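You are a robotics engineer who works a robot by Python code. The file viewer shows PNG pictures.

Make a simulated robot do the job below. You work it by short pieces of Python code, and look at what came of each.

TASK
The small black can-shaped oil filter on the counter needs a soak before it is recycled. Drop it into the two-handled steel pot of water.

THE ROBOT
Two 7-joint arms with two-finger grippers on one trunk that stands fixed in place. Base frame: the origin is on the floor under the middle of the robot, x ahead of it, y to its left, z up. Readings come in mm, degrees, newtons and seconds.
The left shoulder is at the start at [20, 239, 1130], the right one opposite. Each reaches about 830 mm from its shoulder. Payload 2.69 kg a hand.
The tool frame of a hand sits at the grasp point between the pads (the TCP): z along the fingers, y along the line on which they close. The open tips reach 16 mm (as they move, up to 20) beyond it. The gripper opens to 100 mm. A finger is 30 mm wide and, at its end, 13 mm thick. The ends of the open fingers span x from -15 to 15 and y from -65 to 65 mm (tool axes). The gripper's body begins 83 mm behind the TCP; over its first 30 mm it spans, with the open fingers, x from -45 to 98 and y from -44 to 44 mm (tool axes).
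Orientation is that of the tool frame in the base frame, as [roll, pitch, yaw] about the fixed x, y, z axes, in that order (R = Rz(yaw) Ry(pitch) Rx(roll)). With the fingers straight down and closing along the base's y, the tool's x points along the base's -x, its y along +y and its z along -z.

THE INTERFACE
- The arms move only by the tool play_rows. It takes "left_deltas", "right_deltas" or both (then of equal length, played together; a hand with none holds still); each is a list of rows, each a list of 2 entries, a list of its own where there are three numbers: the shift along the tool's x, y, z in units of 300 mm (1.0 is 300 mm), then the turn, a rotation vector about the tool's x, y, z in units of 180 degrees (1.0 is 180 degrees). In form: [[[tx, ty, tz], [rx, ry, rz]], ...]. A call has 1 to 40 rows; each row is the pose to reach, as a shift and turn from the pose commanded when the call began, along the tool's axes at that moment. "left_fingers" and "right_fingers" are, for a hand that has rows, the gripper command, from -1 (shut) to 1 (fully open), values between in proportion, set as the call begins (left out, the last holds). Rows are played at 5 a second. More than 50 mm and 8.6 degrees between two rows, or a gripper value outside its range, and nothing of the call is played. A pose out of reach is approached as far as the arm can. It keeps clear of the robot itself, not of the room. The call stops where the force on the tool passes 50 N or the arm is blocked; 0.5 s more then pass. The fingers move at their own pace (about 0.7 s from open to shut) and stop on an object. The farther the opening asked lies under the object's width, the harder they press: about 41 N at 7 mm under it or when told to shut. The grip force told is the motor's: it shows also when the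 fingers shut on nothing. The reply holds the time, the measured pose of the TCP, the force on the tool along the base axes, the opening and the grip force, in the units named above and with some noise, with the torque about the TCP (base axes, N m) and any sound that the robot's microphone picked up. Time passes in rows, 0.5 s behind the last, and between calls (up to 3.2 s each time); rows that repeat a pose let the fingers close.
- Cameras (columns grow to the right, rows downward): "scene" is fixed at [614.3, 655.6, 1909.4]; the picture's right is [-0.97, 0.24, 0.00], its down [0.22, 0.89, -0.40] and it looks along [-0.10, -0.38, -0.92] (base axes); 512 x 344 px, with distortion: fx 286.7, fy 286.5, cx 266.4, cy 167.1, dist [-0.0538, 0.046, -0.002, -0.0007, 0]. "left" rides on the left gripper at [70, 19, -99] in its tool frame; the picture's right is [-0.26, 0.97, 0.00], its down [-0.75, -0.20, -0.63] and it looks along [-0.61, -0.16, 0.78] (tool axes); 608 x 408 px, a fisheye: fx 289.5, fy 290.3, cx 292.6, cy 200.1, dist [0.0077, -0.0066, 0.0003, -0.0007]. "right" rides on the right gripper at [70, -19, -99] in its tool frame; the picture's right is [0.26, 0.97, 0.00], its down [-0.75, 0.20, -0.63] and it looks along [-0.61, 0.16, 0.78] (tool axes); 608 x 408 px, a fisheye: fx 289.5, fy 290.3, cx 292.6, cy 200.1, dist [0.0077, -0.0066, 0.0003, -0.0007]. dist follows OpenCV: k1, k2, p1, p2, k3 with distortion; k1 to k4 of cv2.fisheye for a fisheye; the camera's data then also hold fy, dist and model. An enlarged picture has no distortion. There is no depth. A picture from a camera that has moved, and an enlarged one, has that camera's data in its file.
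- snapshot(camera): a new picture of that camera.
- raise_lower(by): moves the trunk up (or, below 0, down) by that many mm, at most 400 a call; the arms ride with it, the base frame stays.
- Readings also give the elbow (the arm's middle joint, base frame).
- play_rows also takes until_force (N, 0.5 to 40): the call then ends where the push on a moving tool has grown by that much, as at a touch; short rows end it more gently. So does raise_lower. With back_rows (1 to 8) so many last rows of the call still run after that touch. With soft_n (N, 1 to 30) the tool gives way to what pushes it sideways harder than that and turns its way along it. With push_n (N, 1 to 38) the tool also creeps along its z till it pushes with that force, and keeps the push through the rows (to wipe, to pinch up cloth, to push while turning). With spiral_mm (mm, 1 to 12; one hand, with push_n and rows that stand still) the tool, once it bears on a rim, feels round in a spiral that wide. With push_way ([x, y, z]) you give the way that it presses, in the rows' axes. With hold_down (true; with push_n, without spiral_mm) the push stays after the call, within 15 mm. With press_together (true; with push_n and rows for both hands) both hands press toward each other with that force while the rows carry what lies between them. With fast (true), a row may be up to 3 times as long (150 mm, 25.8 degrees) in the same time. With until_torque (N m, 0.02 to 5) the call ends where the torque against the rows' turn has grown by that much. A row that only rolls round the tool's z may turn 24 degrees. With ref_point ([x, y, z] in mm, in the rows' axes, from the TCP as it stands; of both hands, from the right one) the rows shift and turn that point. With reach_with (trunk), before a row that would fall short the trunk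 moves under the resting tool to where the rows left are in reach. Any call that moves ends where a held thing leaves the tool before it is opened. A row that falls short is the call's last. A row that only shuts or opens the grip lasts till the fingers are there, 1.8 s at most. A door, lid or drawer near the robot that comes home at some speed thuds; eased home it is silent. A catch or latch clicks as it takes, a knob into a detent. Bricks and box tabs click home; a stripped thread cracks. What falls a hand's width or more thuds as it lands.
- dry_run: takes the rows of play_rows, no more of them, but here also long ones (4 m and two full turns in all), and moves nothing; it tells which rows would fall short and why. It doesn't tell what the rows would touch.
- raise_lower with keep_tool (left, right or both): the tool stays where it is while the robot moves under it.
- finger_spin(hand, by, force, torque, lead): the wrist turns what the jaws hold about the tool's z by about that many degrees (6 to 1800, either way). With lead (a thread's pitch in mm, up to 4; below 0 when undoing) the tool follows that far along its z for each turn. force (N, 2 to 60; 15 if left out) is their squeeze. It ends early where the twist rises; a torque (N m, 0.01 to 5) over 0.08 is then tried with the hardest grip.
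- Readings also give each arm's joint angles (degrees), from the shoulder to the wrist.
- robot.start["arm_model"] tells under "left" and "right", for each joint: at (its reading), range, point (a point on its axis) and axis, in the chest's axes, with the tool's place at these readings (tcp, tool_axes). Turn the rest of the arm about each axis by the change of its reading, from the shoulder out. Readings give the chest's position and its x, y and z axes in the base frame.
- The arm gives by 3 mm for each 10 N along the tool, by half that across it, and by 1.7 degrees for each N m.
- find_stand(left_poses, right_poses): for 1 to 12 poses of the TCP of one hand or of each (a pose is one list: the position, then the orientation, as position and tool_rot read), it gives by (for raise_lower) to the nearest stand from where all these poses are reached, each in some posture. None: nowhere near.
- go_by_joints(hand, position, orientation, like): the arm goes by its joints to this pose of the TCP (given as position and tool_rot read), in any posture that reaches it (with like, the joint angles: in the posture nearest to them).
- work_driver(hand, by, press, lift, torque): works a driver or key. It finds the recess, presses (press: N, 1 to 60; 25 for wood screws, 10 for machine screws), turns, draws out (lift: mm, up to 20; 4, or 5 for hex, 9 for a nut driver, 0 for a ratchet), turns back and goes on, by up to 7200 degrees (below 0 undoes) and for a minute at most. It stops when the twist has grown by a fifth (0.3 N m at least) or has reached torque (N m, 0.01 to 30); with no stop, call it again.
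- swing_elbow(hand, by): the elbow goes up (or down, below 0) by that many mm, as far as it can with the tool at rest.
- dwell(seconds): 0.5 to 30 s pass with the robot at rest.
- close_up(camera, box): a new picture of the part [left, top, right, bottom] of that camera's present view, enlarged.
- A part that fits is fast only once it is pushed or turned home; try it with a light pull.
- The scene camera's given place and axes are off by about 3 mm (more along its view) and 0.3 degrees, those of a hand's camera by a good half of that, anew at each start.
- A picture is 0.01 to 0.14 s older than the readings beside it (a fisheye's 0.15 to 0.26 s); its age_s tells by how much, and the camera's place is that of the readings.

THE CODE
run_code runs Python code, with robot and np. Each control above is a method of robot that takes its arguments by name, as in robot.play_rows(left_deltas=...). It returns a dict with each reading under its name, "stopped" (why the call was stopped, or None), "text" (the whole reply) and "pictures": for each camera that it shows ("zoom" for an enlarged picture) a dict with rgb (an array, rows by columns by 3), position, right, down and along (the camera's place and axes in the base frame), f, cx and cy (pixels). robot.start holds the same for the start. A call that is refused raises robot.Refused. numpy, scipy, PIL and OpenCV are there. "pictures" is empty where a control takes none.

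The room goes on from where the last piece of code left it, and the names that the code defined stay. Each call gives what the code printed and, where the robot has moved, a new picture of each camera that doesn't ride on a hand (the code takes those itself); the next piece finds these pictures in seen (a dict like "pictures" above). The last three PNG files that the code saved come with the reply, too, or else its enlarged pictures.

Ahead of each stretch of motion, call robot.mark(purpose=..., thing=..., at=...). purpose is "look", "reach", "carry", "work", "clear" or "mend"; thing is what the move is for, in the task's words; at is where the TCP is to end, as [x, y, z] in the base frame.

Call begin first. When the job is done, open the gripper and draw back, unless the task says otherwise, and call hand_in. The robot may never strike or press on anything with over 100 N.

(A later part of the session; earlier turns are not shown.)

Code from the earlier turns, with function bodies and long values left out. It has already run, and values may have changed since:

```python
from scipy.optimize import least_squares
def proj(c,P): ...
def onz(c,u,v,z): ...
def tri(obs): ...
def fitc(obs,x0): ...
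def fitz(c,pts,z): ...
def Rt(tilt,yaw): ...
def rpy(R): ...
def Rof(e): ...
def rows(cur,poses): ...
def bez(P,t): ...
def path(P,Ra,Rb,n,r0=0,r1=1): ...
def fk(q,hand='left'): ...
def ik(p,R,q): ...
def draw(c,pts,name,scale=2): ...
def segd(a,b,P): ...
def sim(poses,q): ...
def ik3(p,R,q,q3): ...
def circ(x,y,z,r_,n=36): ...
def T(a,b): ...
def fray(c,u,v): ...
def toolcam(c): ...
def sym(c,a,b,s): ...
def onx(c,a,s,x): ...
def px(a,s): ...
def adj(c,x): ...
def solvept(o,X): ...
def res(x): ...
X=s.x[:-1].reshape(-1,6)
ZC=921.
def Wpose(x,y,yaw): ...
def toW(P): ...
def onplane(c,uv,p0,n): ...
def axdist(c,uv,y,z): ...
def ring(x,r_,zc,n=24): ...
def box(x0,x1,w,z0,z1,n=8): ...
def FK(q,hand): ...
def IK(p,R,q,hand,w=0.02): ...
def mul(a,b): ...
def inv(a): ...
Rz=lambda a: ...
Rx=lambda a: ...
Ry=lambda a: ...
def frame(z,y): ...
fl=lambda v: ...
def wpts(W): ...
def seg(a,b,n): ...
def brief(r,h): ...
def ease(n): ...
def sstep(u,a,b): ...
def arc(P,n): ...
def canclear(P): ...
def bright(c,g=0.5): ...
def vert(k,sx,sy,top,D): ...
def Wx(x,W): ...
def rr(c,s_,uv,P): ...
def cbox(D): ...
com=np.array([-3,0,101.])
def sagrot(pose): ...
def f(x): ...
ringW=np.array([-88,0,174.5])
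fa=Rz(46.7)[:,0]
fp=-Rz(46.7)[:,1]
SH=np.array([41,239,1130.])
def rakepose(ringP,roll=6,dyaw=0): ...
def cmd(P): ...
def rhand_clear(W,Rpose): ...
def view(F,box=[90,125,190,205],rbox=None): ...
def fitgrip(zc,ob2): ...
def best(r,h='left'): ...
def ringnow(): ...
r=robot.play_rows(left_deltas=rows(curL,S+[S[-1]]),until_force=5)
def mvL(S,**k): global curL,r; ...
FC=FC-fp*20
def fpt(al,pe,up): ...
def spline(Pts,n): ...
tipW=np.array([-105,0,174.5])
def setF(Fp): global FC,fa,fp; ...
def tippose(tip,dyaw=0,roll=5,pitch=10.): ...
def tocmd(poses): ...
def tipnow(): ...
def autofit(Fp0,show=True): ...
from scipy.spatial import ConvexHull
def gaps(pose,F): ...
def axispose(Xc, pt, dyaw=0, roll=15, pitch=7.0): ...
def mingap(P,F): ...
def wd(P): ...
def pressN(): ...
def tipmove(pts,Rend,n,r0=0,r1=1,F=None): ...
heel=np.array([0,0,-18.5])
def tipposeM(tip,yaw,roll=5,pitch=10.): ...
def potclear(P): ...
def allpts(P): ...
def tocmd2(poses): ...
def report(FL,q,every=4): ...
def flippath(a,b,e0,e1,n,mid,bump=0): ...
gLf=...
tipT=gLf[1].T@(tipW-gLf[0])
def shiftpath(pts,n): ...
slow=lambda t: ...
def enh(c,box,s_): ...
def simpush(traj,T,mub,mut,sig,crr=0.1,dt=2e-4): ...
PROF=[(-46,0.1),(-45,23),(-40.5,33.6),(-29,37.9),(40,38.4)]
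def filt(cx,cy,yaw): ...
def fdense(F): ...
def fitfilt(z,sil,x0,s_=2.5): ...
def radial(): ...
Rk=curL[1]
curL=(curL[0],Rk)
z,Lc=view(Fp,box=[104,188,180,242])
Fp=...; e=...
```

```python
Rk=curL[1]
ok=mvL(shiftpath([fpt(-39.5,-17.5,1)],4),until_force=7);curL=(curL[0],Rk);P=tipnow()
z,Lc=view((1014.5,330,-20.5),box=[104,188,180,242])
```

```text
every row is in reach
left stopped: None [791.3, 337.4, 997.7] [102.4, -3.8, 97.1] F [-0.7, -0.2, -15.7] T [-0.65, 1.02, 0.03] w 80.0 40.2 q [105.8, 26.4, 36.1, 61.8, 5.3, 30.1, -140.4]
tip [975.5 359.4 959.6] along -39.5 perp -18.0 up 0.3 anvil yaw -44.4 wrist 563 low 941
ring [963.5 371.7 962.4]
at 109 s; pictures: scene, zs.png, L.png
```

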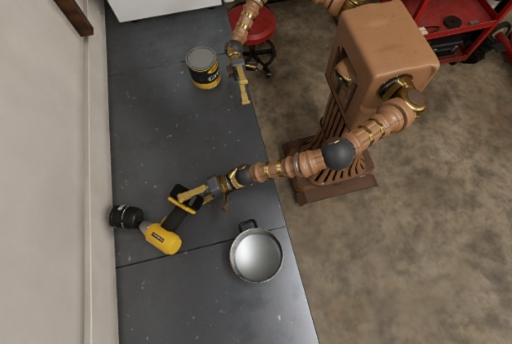

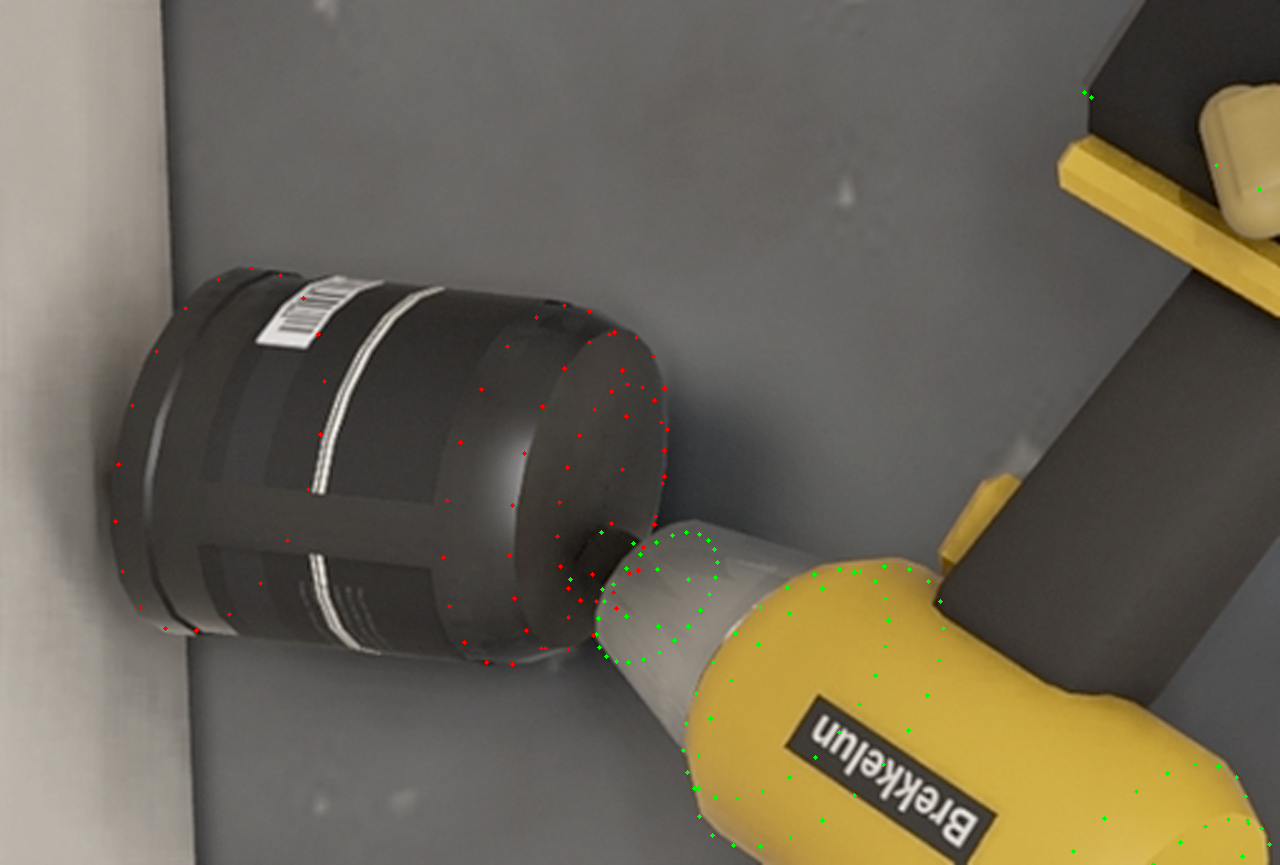

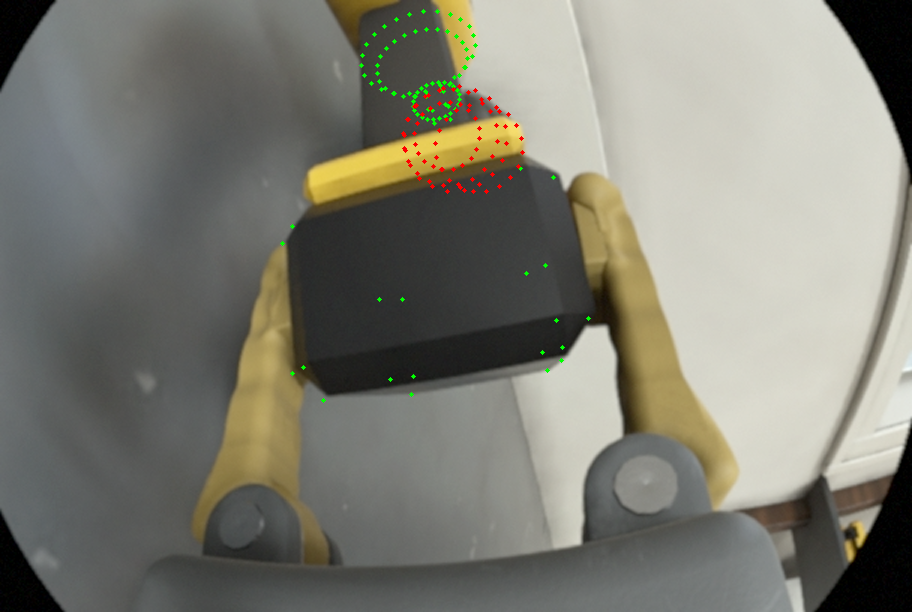

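```python
Fp=np.array([1014.5,330,-20.5]);setF(Fp);radial();P=tipnow()
E=fpt(-23,-52,1)
S=tipmove([fpt(-55,-20,1),fpt(-55,-42,1),fpt(-42,-53,1),E],tipposeM(E,7.5,roll=4,pitch=11)[1],9)
ok=mvL(S);P=tipnow();print(gaps(best(r),Fp))
v=P-FC
if ok and -30<v@fa and v@fp<-44:
    E=fpt(-14,78,1)
    S=tipmove([fpt(-23,-35,1),E],tipposeM(E,-1,roll=4,pitch=11)[1],20,r0=.1,F=(700,0,0))
    Rk=S[-1][1];ok=mvL(S,until_force=7);P=tipnow()
Fq=[*(FC+fp*124)[:2],Fp[2]-2]
z,Lc=view(Fq,box=[100,160,200,230])
```

```text
radial 992.5 bearing 5.3 rel -25.8
tip [975.5 359.4 959.6] along -46.8 perp -13.9 up 0.3 anvil yaw -44.4 wrist 563 low 941
[(0.8, 562, 941), (5.2, 559, 941), (10.4, 561, 941), (14.9, 567, 941), (13.2, 577, 941), (10.3, 588, 941), (8.7, 596, 941), (7.4, 600, 940), (7.0, 602, 940)]
every row is in reach
left stopped: None [824.7, 365.7, 996.1] [101.3, -3.8, 96.6] F [0.5, -0.2, -15.8] T [-0.64, 1.02, 0.0] w 80.0 39.9 q [98.9, 22.2, 35.5, 42.2, -0.7, 18.5, -132.2]
tip [1010.2  386.6  963. ] along -23.8 perp -51.5 up 3.7 anvil yaw -44.7 wrist 600 low 943
{'body': 47.6, 'cone': 10.0, 'anvil': 6.5, 'batt': 69.5, 'handle': 80.6, 'trig': 66.6, 'hull': -1.1}
[(267.4, 600, 943), (265.2, 599, 942), (261.5, 597, 942), (256.5, 595, 941), (252.2, 593, 940), (247.4, 590, 940), (241.9, 586, 940), (235.8, 583, 940), (229.3, 579, 940), (222.5, 575, 940), (215.5, 572, 940), (208.6, 568, 940), (202.0, 565, 940), (195.7, 563, 940), (190.1, 560, 940), (185.2, 558, 940), (181.2, 557, 940), (178.3, 556, 940), (176.5, 555, 940), (175.9, 555, 940)]
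every row is in reach
left stopped: None [788.3, 268.7, 993.1] [100.9, -4.4, 88.2] F [-0.3, 0.1, -15.8] T [-0.5, 1.08, 0.0] w 80.0 39.8 q [105.9, 22.8, 35.1, 64.8, -5.4, 30.5, -131.0]
tip [974.9 262.2 959.3] along -13.4 perp 77.4 up -0.0 anvil yaw -53.0 wrist 556 low 940
ring [964.6 275.9 962.5]
at 116 s; pictures: scene, zs.png, L.png
```

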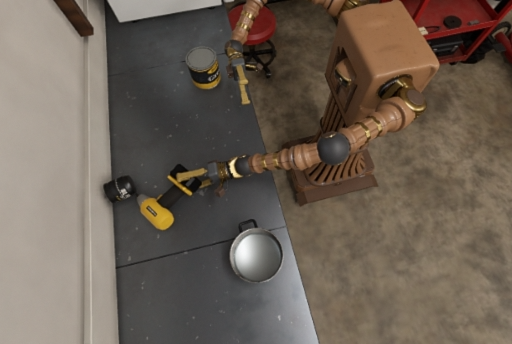

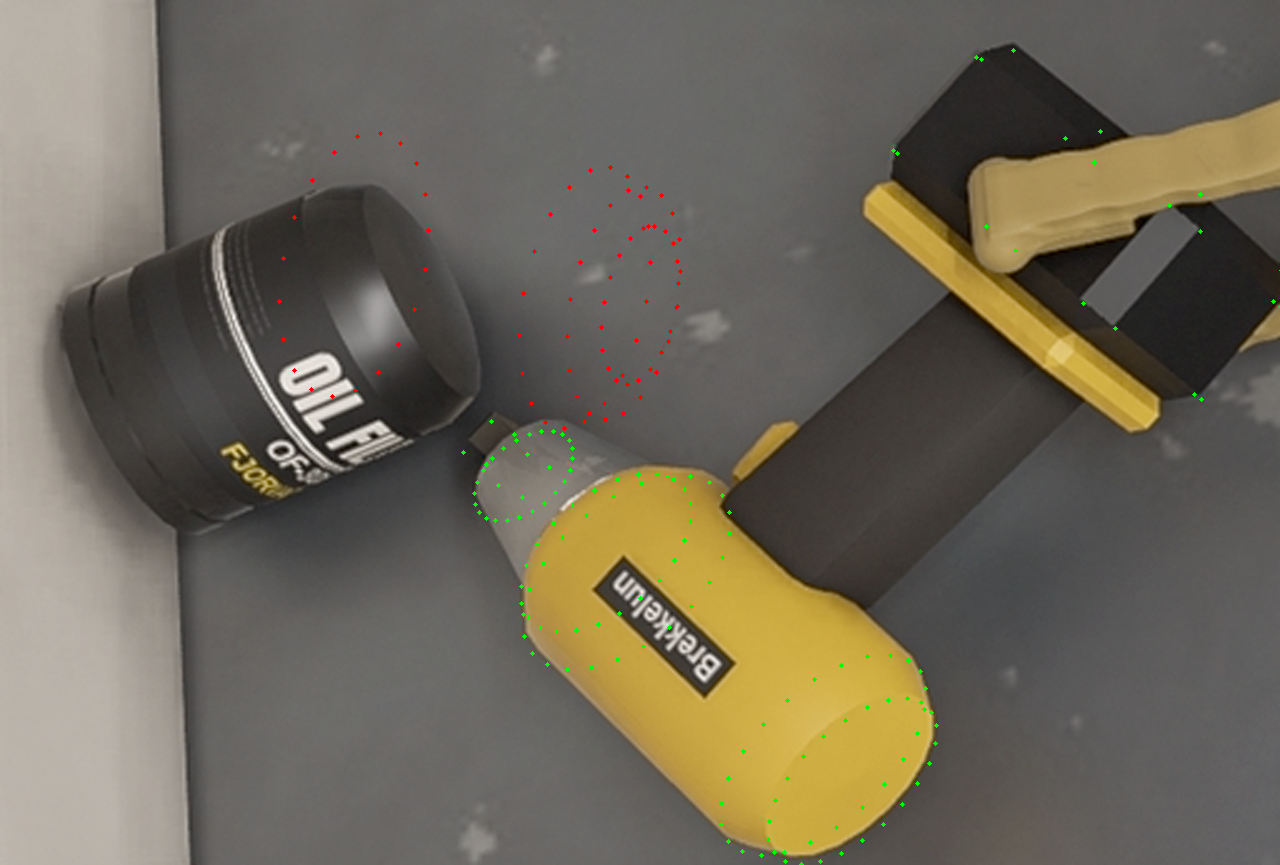

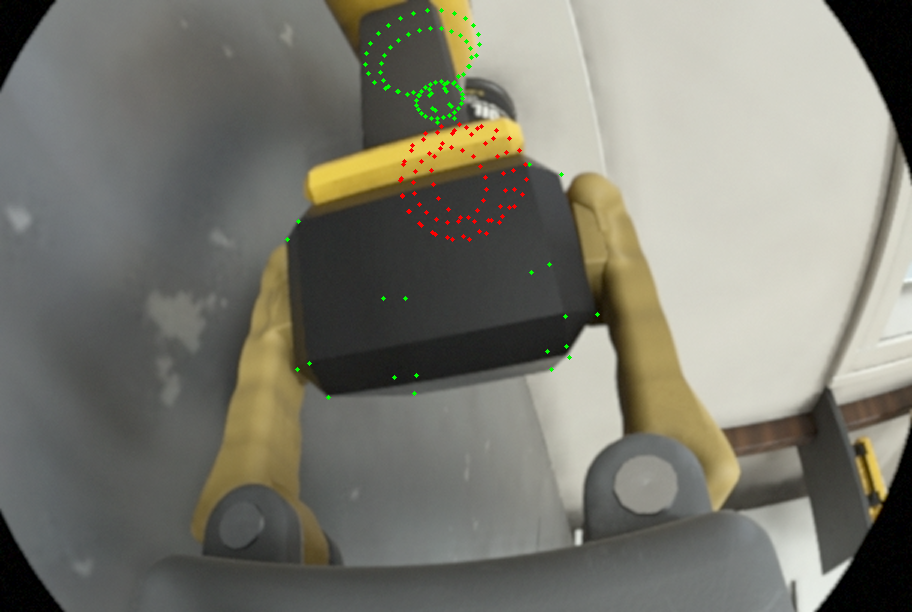

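```python
Fp,e=fitfilt(z,[(62,325),(68,293),(105,273),(335,186),(377,184),(440,255),(478,350),(474,398),(445,425),(192,534),(150,500),(85,405)],[1028,230,15]);print(Fp,e);setF(Fp);radial();P=tipnow();print(gaps(best(r),Fp))
print('max x',filt(*Fp)[:,0].max())
z=autofit(Fp)
```

```text
[1030.17207242  219.96139446   12.06334136] [ 0.7  0.6  0.6 -0.2  0.4 -1.2  0.4  0.7  0.6  0.6 -1.5  0.1]
radial 1004.0 bearing -1.1 rel 13.2
tip [974.9 262.2 959.3] along -45.3 perp -52.8 up -0.0 anvil yaw -53.0 wrist 556 low 940
{'body': 74.5, 'cone': 35.5, 'anvil': 18.5, 'batt': 105.0, 'handle': 107.5, 'trig': 93.5, 'hull': 18.5}
max x 1077.3140867164257
at 116 s; pictures: zs.png
```

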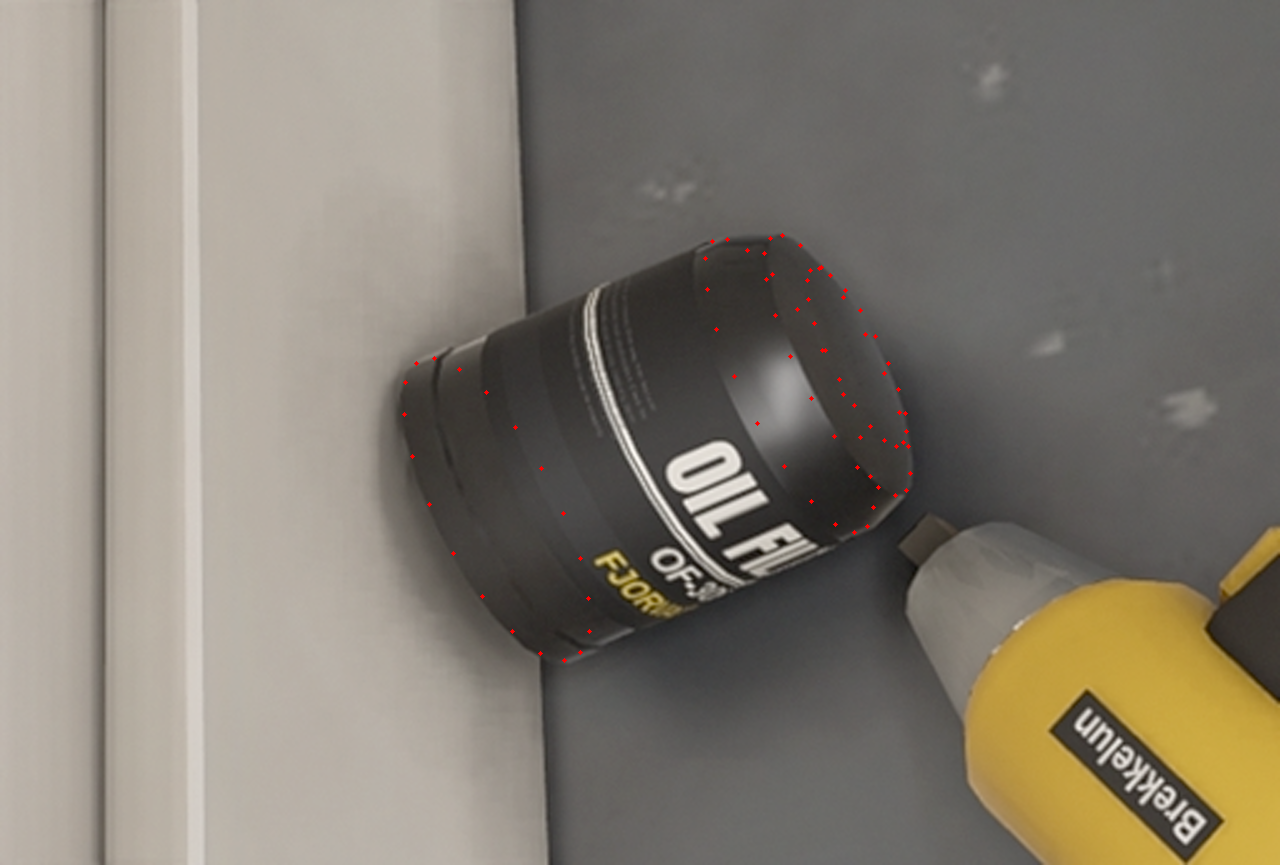

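```python
def swingtip(th,yb):
    a_=Rz(th)[:,0];p_=-Rz(th)[:,1]
    return np.array([1077.3-38.4*np.sin(np.radians(th)),yb,961])-58*a_-42*p_
E=fpt(-16,-52,2)
S=tipmove([fpt(-30,-57,2),E],tipposeM(E,1,roll=4,pitch=11)[1],5)
ok=mvL(S);P=tipnow();print(gaps(best(r),Fp))
Rk=curL[1]
if ok:
    ok=mvL(shiftpath([swingtip(12,228),swingtip(22,224),swingtip(32,221)],9),until_force=6);curL=(curL[0],Rk);P=tipnow()
z,Lc=view((1023,200,32),box=[90,155,170,210])
```

```text
[(18.8, 558, 940), (18.1, 565, 941), (13.8, 573, 942), (9.7, 581, 941), (8.6, 583, 941)]
every row is in reach
left stopped: None [816.7, 266.9, 994.6] [100.9, -3.8, 90.4] F [-0.8, -0.2, -15.8] T [-0.52, 1.09, 0.01] w 80.0 40.0 q [102.3, 17.1, 33.9, 52.3, -0.1, 25.4, -131.1]
tip [1003.6  267.3  961.9] along -16.1 perp -51.8 up 2.6 anvil yaw -50.9 wrist 583 low 942
{'body': 60.9, 'cone': 21.9, 'anvil': 8.4, 'batt': 83.8, 'handle': 93.9, 'trig': 79.9, 'hull': 10.1}
every row is in reach
left stopped: None [798.0, 225.2, 993.6] [101.1, -3.8, 90.5] F [-0.8, 0.3, -14.8] T [-0.51, 1.03, 0.14] w 80.0 39.8 q [106.0, 14.6, 32.3, 61.3, 6.3, 32.7, -133.9]
tip [984.6 225.4 960.9] along -43.5 perp -14.8 up 1.6 anvil yaw -50.8 wrist 565 low 941
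ring [973.8 239.2 962.3]
at 121 s; pictures: scene, zs.png, L.png
```

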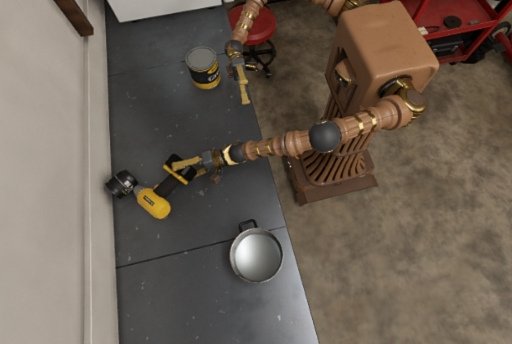

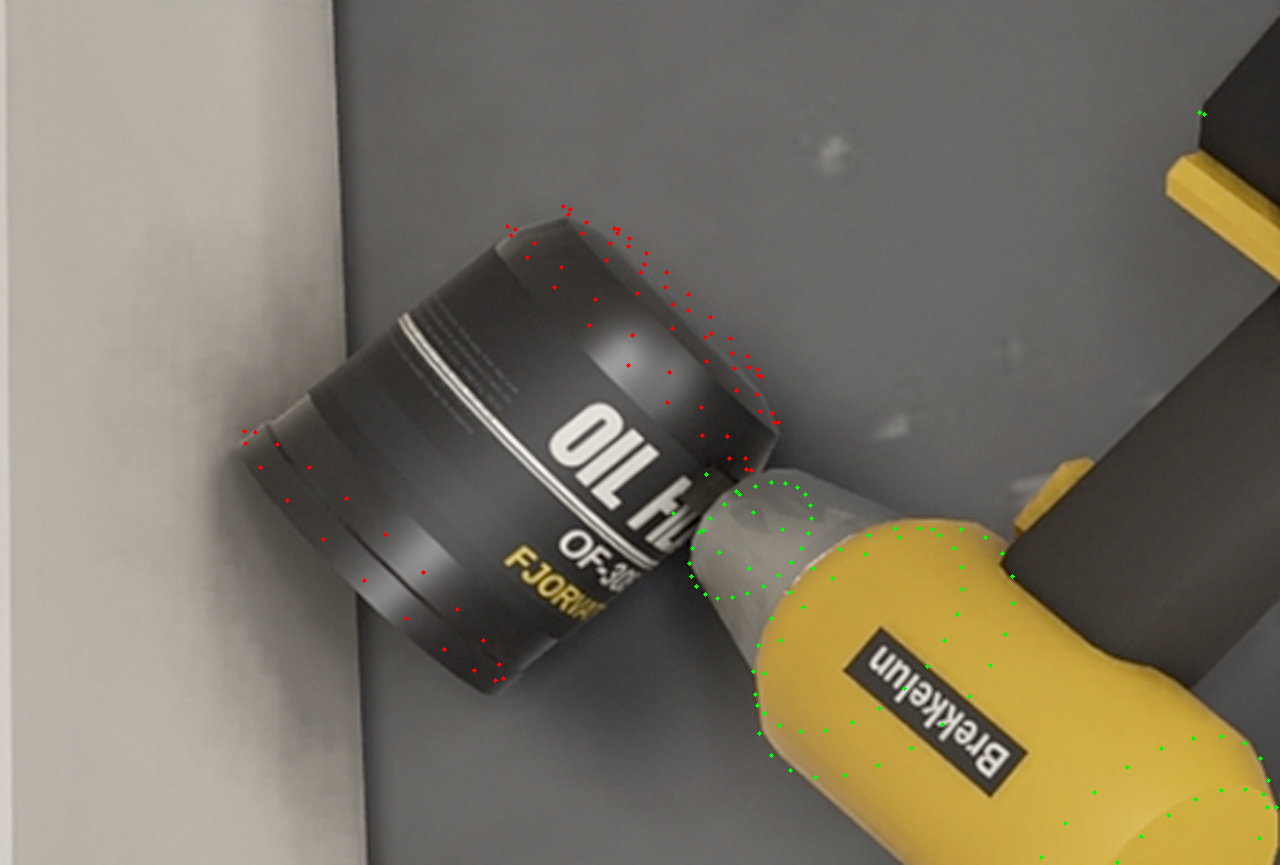

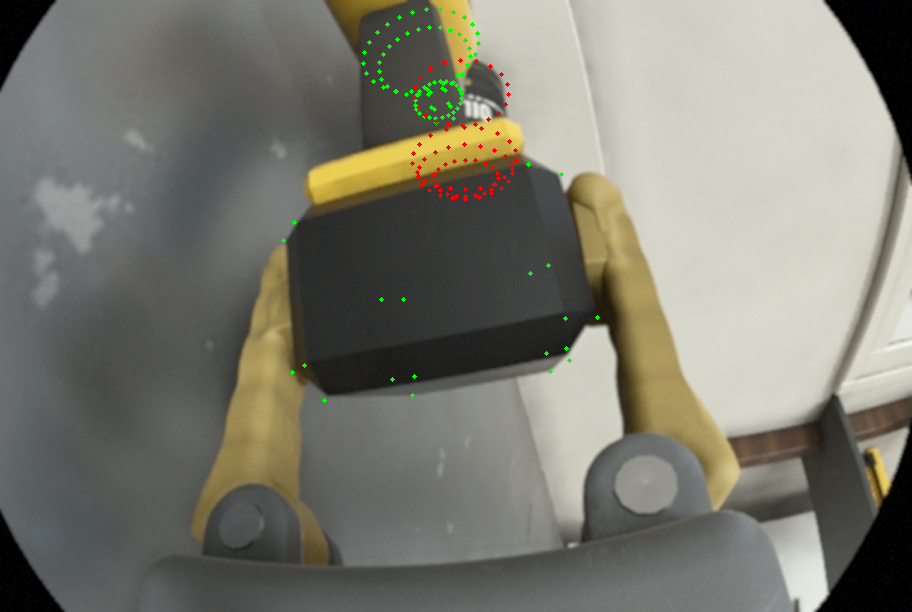

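```python
Rk=curL[1]
ok=mvL(shiftpath([swingtip(44,219),swingtip(56,215)],8),until_force=6);curL=(curL[0],Rk);P=tipnow()
z,Lc=view((1023.5,183,55),box=[90,150,170,205])
```

```text
every row is in reach
left stopped: None [791.7, 190.5, 992.9] [101.1, -3.8, 90.4] F [-0.9, 0.1, -15.9] T [-0.49, 1.05, 0.08] w 80.0 39.8 q [106.7, 10.9, 31.6, 62.9, 10.6, 35.8, -135.1]
tip [978.3 190.7 960. ] along -56.8 perp 17.8 up 0.7 anvil yaw -50.9 wrist 561 low 940
ring [967.5 204.2 961.6]
at 124 s; pictures: scene, zs.png, L.png
```

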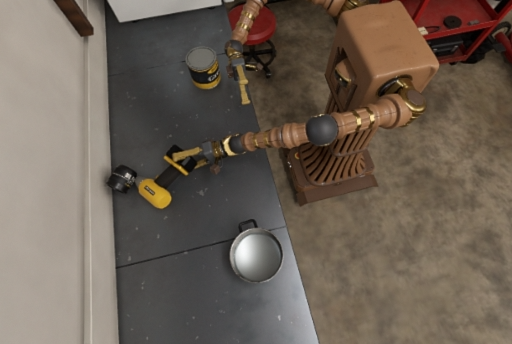

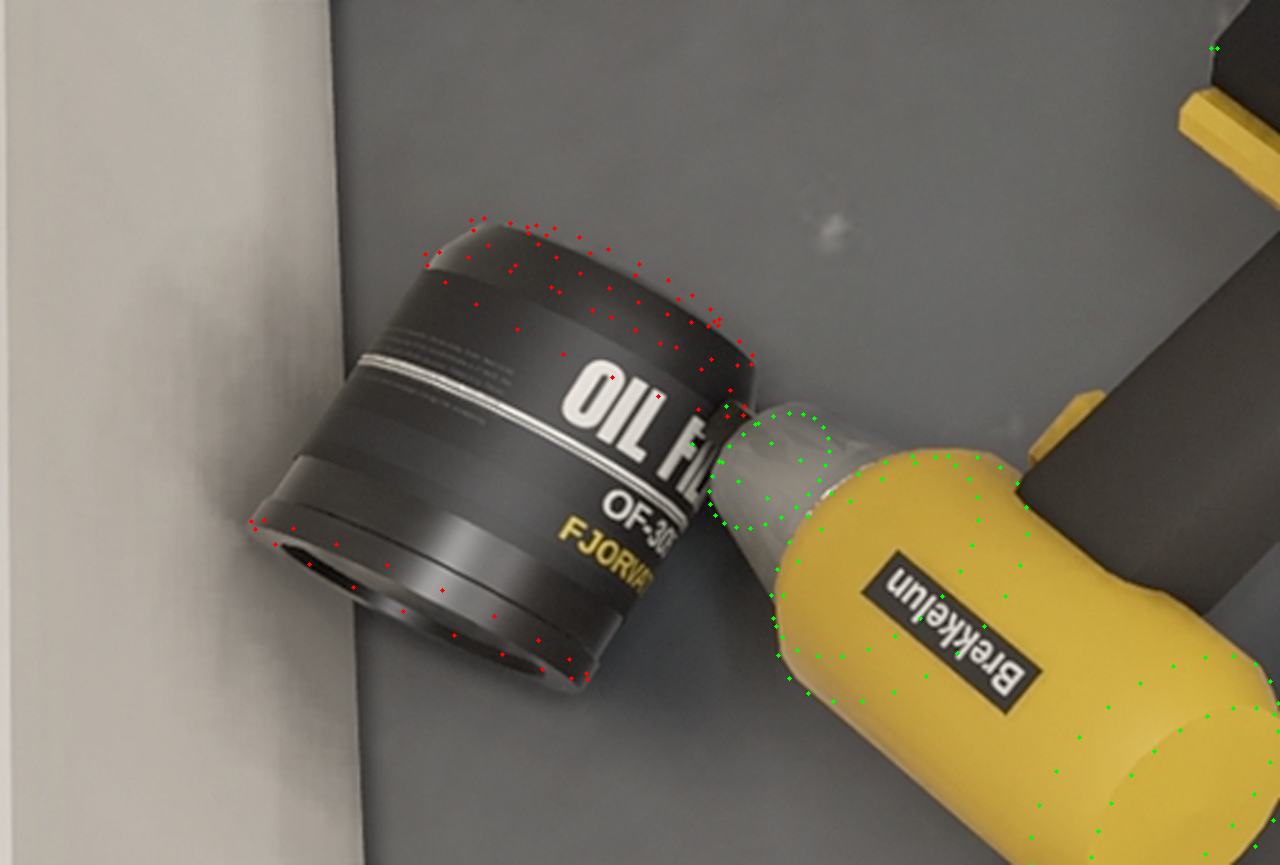

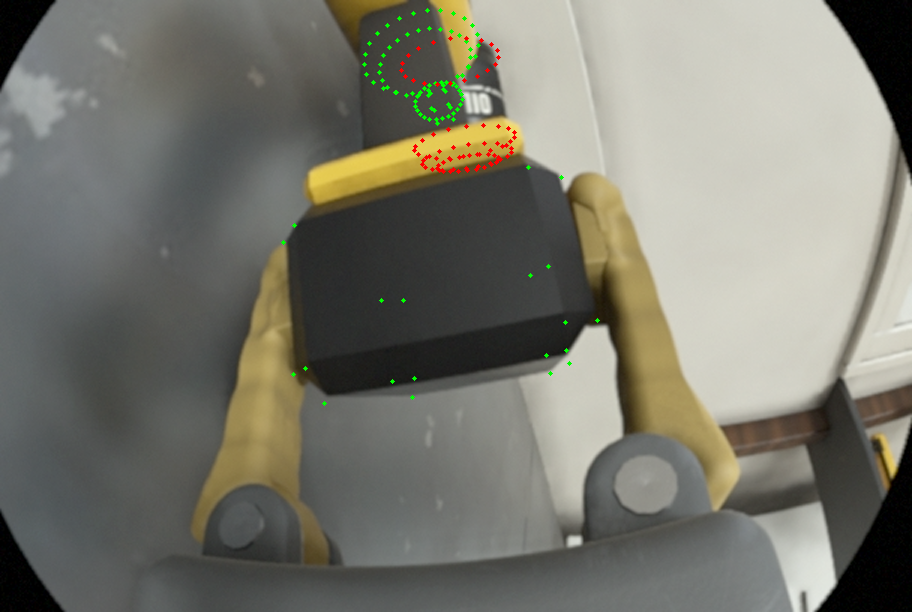

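```python
Fp,e=fitfilt(z,[(250,537),(262,507),(295,457),(425,267),(445,243),(492,222),(600,252),(700,308),(757,368),(578,691),(480,665),(330,595)],[1023,185,53]);print(Fp,e);setF(Fp);radial();P=tipnow()
def axisposeM(Xc,pt,dyaw=0,roll=17,pitch=7.):
    b=np.degrees(np.arctan2(pt[1]-SH[1],pt[0]-SH[0]))
    R=Rz(b+dyaw)@Ry(pitch)@frame([1,0,0],[0,0,1])@Rz(roll)
    return pt-R@(gLf[1].T@(np.array([Xc,0,174.5])-gLf[0])),R
def ontop(Xc,al,gap,**k):
    T=axisposeM(Xc,fpt(al,0,62),**k);W=mul(T,inv(gLf))
    # the underside point lies toward the rear of the axis point when the anvil dips
    ax=W[1][:,0];rad=np.interp(Xc,[-88,-49,-39,48],[15,26,31.7,31.7])
    T=(T[0]-rad*ax[2]*np.r_[ax[:2],0],T[1])
    for _ in range(2): T=(T[0]+[0,0,gap-mingap(T,Fp)],T[1])
    return T
for Xc in (-52,-58,-64,-70):
    T=ontop(Xc,-21,0,dyaw=-1.5);print(Xc,wd(T),gaps(T,Fp),np.degrees(np.arcsin(mul(T,inv(gLf))[1][2,0])))
```

```text
[1023.81667447  185.680003     55.5472256 ] [-0.2  1.1  0.7 -1.9  1.   2.8  1.4  0.9  1.7  0.6  3.   2.4]
radial 999.0 bearing -3.1 rel 58.7
tip [978.3 190.7 960. ] along -21.6 perp -40.4 up 0.7 anvil yaw -50.9 wrist 561 low 940
-52 623 {'body': 0.0, 'cone': 0.5, 'anvil': 17.8, 'batt': 76.7, 'handle': 19.7, 'trig': 20.8, 'hull': -2.6} 17.42031792304084
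-58 619 {'body': 1.0, 'cone': 0.0, 'anvil': 15.2, 'batt': 76.9, 'handle': 21.8, 'trig': 21.2, 'hull': -2.8} 17.42031792304084
-64 615 {'body': 2.8, 'cone': 0.0, 'anvil': 13.3, 'batt': 77.1, 'handle': 24.5, 'trig': 23.0, 'hull': -2.4} 17.42031792304084
-70 611 {'body': 4.8, 'cone': 0.0, 'anvil': 11.7, 'batt': 77.3, 'handle': 26.9, 'trig': 24.6, 'hull': -2.1} 17.42031792304084
at 124 s; pictures: none, as the robot has not moved
```

```python
Fp=np.array([1023.5,185.3,54.5]);setF(Fp)
def press(N=3.0,lever=0.175):
    T0=np.array(r['left_torque']);b=best(r);u=np.cross(b[1][:,2],[0,0,-1]);u/=np.linalg.norm(u)
    def cur_(): return (T0-np.array(r['left_torque']))@u/lever
    dz=mingap(b,Fp)-1.5+N
    for i in range(3):
        if not mvL(seg(curL,(curL[0]+[0,0,-dz],curL[1]),3 if i==0 else 2)): return False
        print('N',round(cur_(),1),'gap',mingap(best(r),Fp))
        if cur_()>N-0.9: return cur_()<N+4
        dz=min(4,(N-cur_())*1.2)
    return False
def rollstroke(x,n,rise=0.02,lift=14):
    p0=curL[0];d=-fp
    pts=[p0,p0+d*x+[0,0,rise*x],p0+d*(2*x-4)+[0,0,rise*2*x],p0+d*(2*x+3)+[0,0,rise*2*x+6],p0+d*(2*x+5)+[0,0,rise*2*x+lift]]
    return mvL([(p,curL[1]) for p in spline(pts,n)])
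T=ontop(-78,-23,7,dyaw=-1.5);print(wd(T))
tp=T[0]+T[1]@tipT;P=tipnow()
S=tipmove([P-fp*7+[0,0,4],P-fp*7+[0,0,40],fpt(-23,-20,64),tp+[0,0,3]-fp*6,tp],T[1],13,r1=.7)
ok=mvL(S);P=tipnow();print(gaps(best(r),Fp))
if ok and press():
    P=tipnow();ok=rollstroke(21,11);P=tipnow()
Fq=[*(FC-fp*23)[:2],Fp[2]]
z,Lc=view(Fq,box=[90,150,170,205])
```

```text
603
tip [978.3 190.7 960. ] along -21.8 perp -39.9 up 0.7 anvil yaw -50.9 wrist 561 low 940
[(1.7, 559, 941), (5.8, 554, 944), (7.1, 552, 952), (9.2, 550, 966), (13.1, 547, 980), (15.4, 551, 990), (17.6, 562, 996), (16.5, 573, 994), (14.8, 582, 991), (12.0, 590, 989), (10.0, 597, 987), (7.9, 602, 984), (7.0, 603, 983)]
every row is in reach
left stopped: None [840.0, 164.1, 1036.1] [96.5, -17.2, 82.1] F [-1.3, -0.4, -11.5] T [-0.2, 0.55, -0.02] w 80.0 40.7 q [101.1, 4.4, 30.0, 39.8, -2.1, 20.6, -135.8]
tip [1027.7  140.4 1018.7] along -34.1 perp 29.5 up 59.4 anvil yaw -57.1 wrist 603 low 986
{'body': 17.9, 'cone': 12.4, 'anvil': 21.7, 'batt': 76.8, 'handle': 35.5, 'trig': 34.0, 'hull': 10.6}
left stopped: None [840.8, 161.5, 1027.2] [93.2, -17.4, 83.3] F [0.2, 0.6, -3.7] T [-0.26, -0.94, 0.15] w 80.0 40.3 q [98.0, 4.3, 31.9, 37.9, -7.7, 24.3, -132.8]
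N 8.5 gap 12.2
ring [1019.7  152.7 1023.1]
at 128 s; pictures: scene, zs.png, L.png
```

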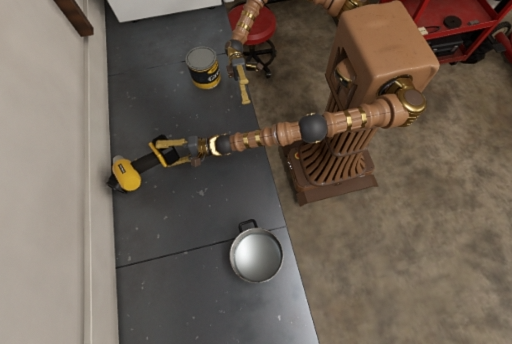

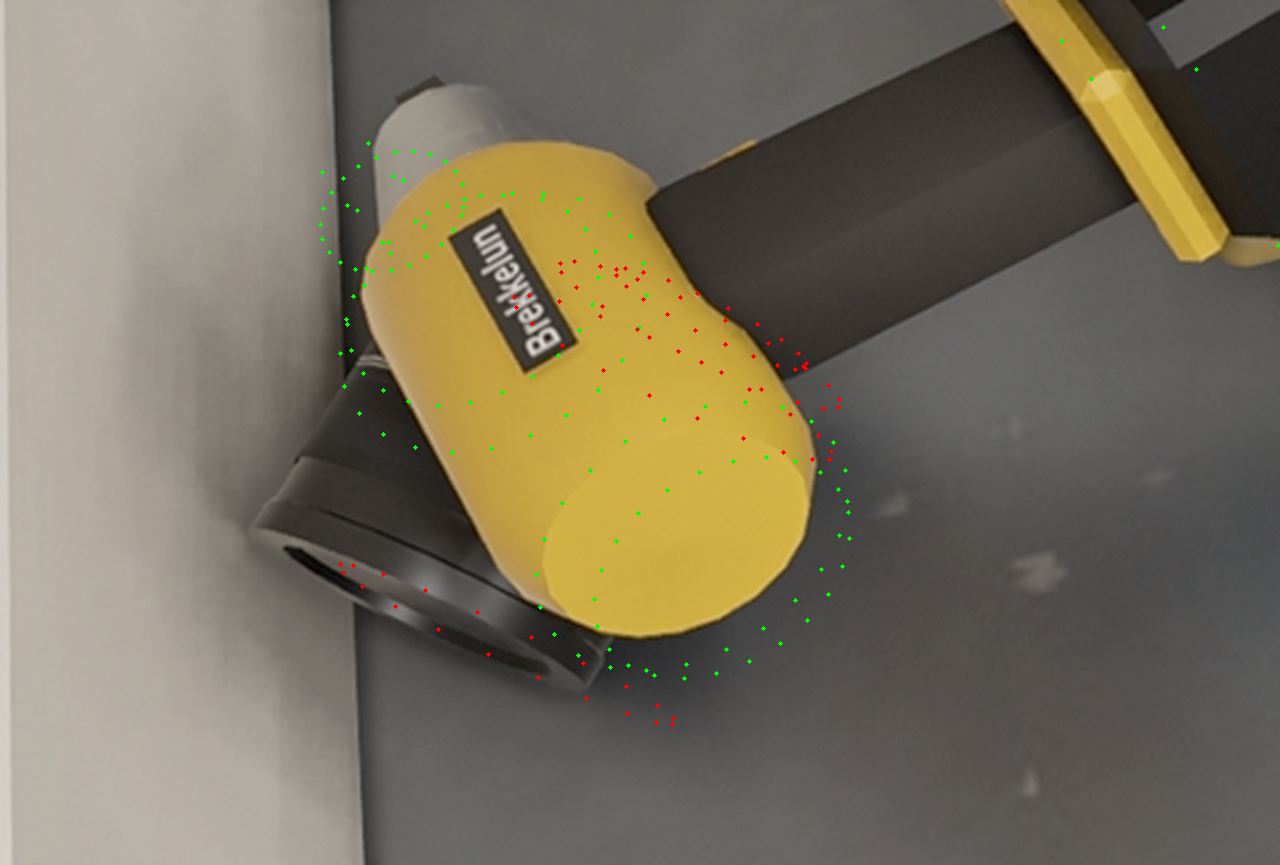

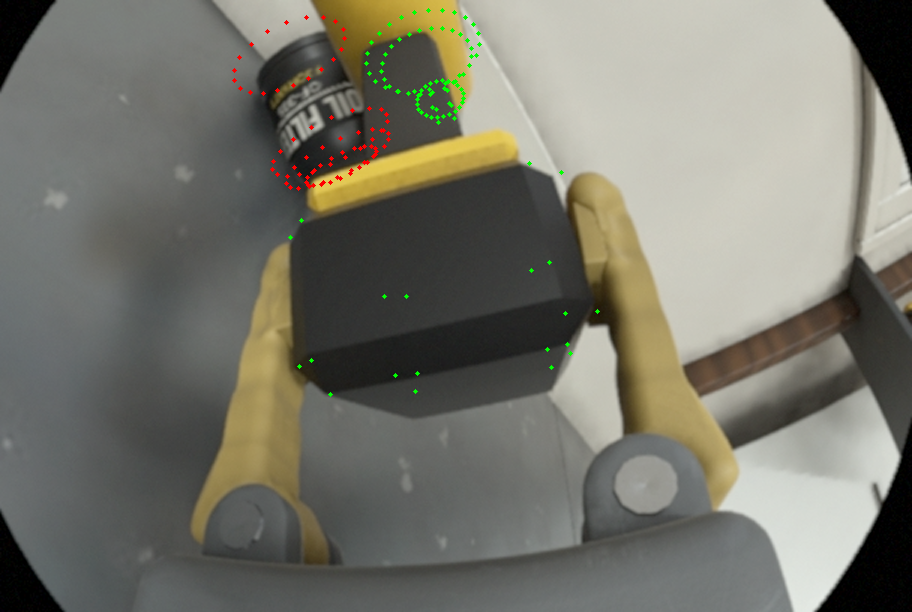

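```python
zc7=robot.close_up(camera='left',box=[170,60,430,290])['pictures']['zoom'];draw(bright(zc7,.45),[],'c.png',1.5)
z7=adj(robot.close_up(camera='scene',box=[95,120,215,200])['pictures']['zoom'],X[0]);draw(bright(z7,.6),[],'zs.png',2.5)
zr7=robot.close_up(camera='right',box=[150,220,310,380])['pictures']['zoom'];draw(bright(zr7,.6),[],'zr.png',1.5)
```

```text
at 128 s; pictures: c.png, zs.png, zr.png
```

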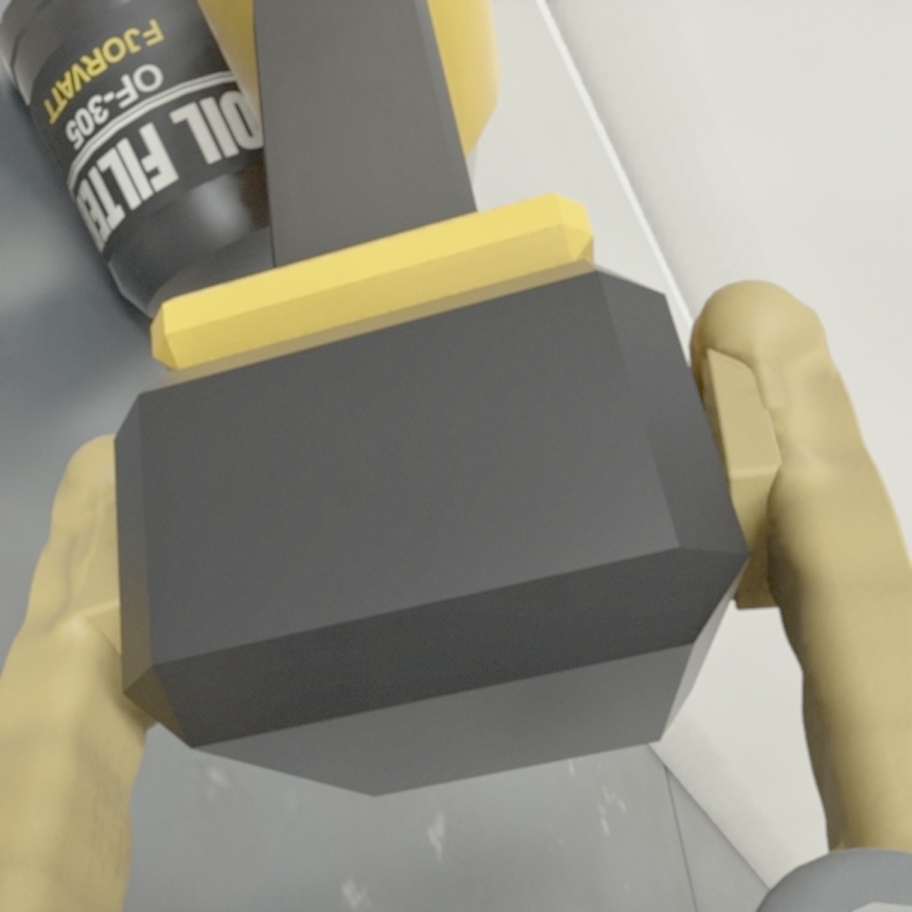

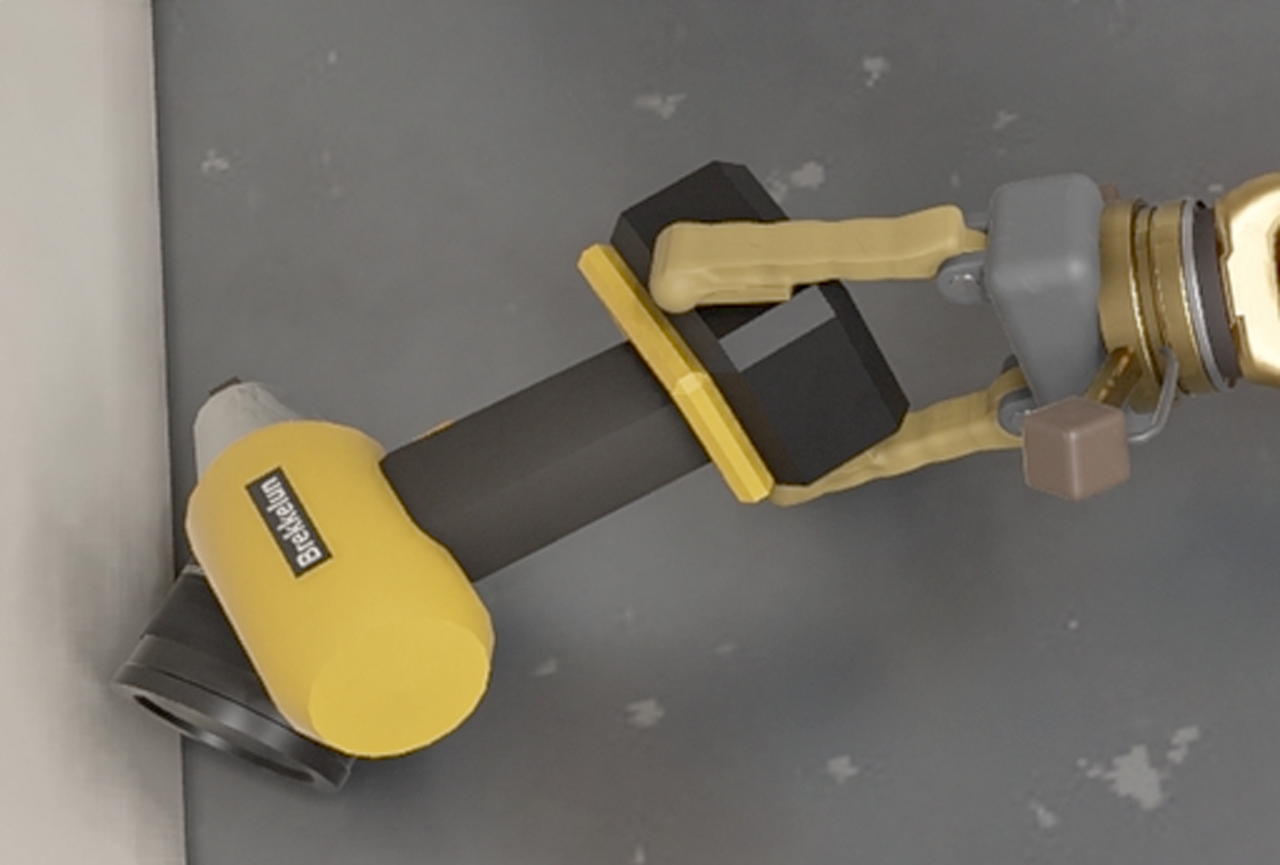

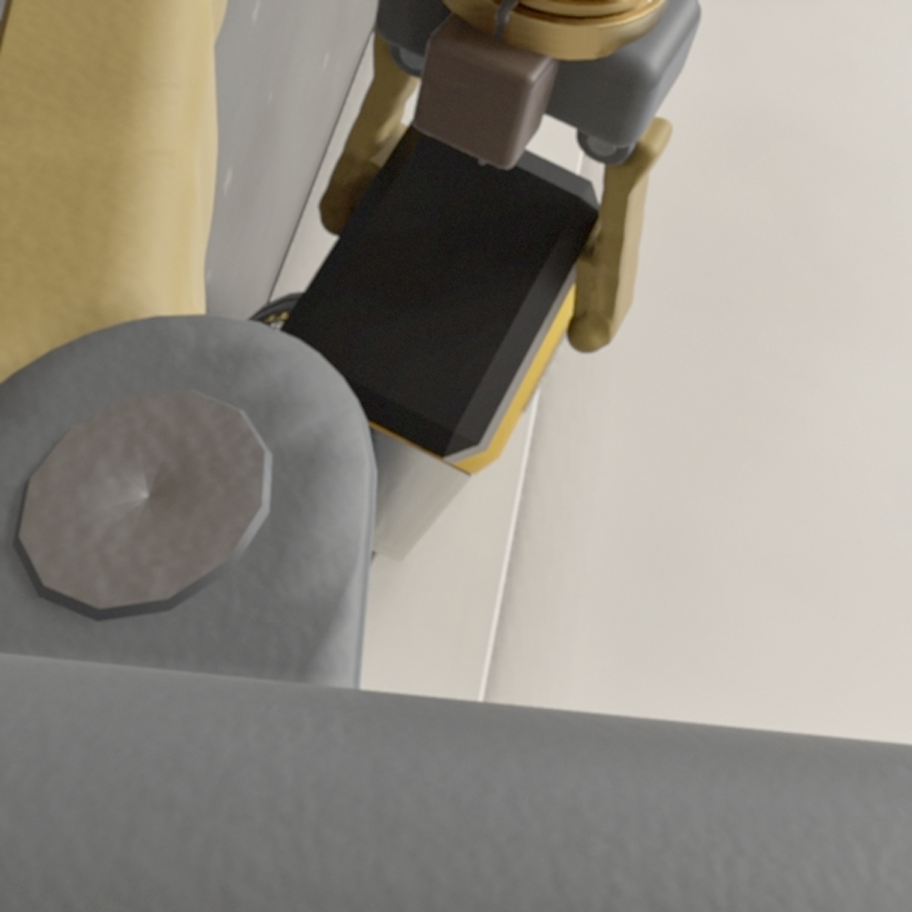

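```python
g7=fitgrip(zc7,[(('r',1,-1,1),(139,394)),(('r',1,1,1),(597,270)),(('r',1,-1,0),(155,664)),(('r',1,1,0),(678,548)),(('s',1,-1,1),(114,436)),(('s',1,1,1),(666,294)),(('s',1,1,0),(748,556)),(('b',1,-1,0),(192,747)),(('b',1,1,0),(694,642)),(('b',-1,1,0),(660,741)),(('b',-1,-1,0),(375,796)),(('s',1,-1,0),(123,694))])
gOld=gLf;gLf=g7
tipT=gLf[1].T@(tipW-gLf[0]);ringT=gLf[1].T@(ringW-gLf[0]);print(tipT,ringT)
print('heel in wrench',[np.round(gLf[0]+gLf[1]@[x,0,-18.5],1) for x in (-10,0,10)])
P=tipnow();print(gaps(best(r),Fp))
cT=gLf[1].T@(com-gLf[0])-heel;print(cT)
draw(bright(z7,.6),[(wpts(mul(best(r),inv(gLf))),(0,255,0)),(filt(*Fp),(255,0,0))],'zs.png',2.5)
```

```text
grip [18.6 -0.1 30.6] [-2.1  8.1 -1.4] 0.26
[-32.61821437  -6.56152514 186.75575247] [-18.01121227  -6.23730612 178.08243778]
heel in wrench [array([19.5, -0.7,  9.6]), array([28. , -0.7, 14.7]), array([36.6, -0.8, 19.8])]
tip [1023.   114.  1002.2] along -58.4 perp 41.0 up 42.9 anvil yaw -64.4 wrist 606 low 975
{'body': -1.0, 'cone': -2.5, 'anvil': 14.8, 'batt': 89.0, 'handle': 21.8, 'trig': 22.5, 'hull': -4.2}
[17.44150541 -2.42337002 90.04998552]
at 128 s; pictures: zs.png
```

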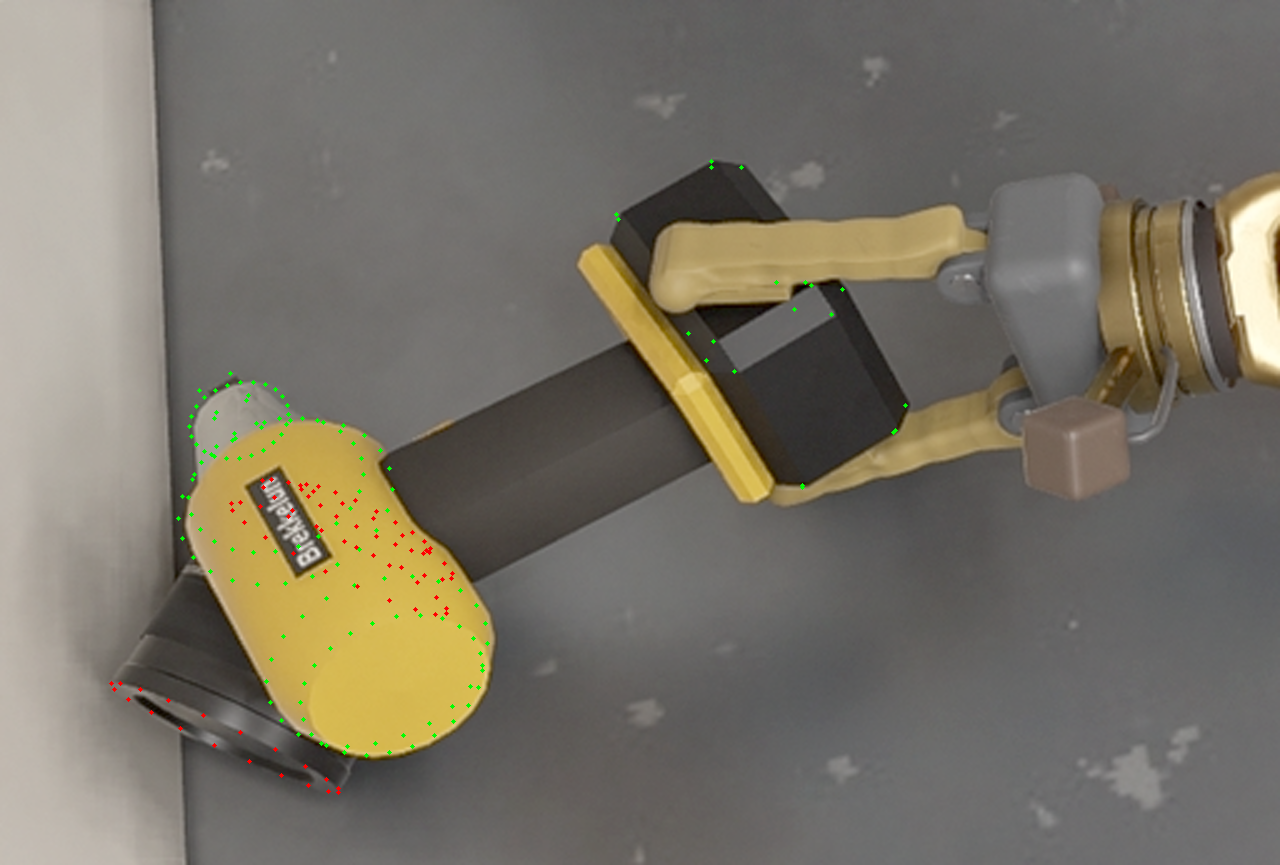

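```python
p0,R0c=curL
S=[]
for u in ease(7):
    S.append((p0+[0,0,26*min(1,u*1.25)]-R0c[:,2]*4*u,R0c@Rz(-7.5*sstep(u,0.05,.8))))
print(rpy(R0c),rpy(S[-1][1]))
ok=mvL(S)
zc8=robot.close_up(camera='left',box=[170,60,430,290])['pictures']['zoom'];draw(bright(zc8,.45),[],'c.png',1.5)
P=tipnow();print(gaps(best(r),Fp))
z,Lc=view(Fp,box=[90,140,180,205])
```

```text
[ 97.29109489 -15.83489053  82.29180822] [97.08931598 -8.39369187 83.25124207]
left stopped: None [836.3, 163.7, 1045.7] [97.7, -9.4, 83.1] F [-0.6, 0.0, -15.7] T [-0.23, 1.15, 0.01] w 80.0 40.0 q [104.2, 5.9, 31.5, 44.6, 3.2, 21.1, -134.7]
tip [1015.3  114.4 1011.6] along -62.5 perp 34.6 up 52.3 anvil yaw -65.7 wrist 598 low 996
{'body': 4.9, 'cone': 4.1, 'anvil': 17.4, 'batt': 103.3, 'handle': 26.4, 'trig': 28.0, 'hull': 2.2}
ring [1009.1  129.8 1013.1]
at 131 s; pictures: scene, c.png, zs.png, L.png
```

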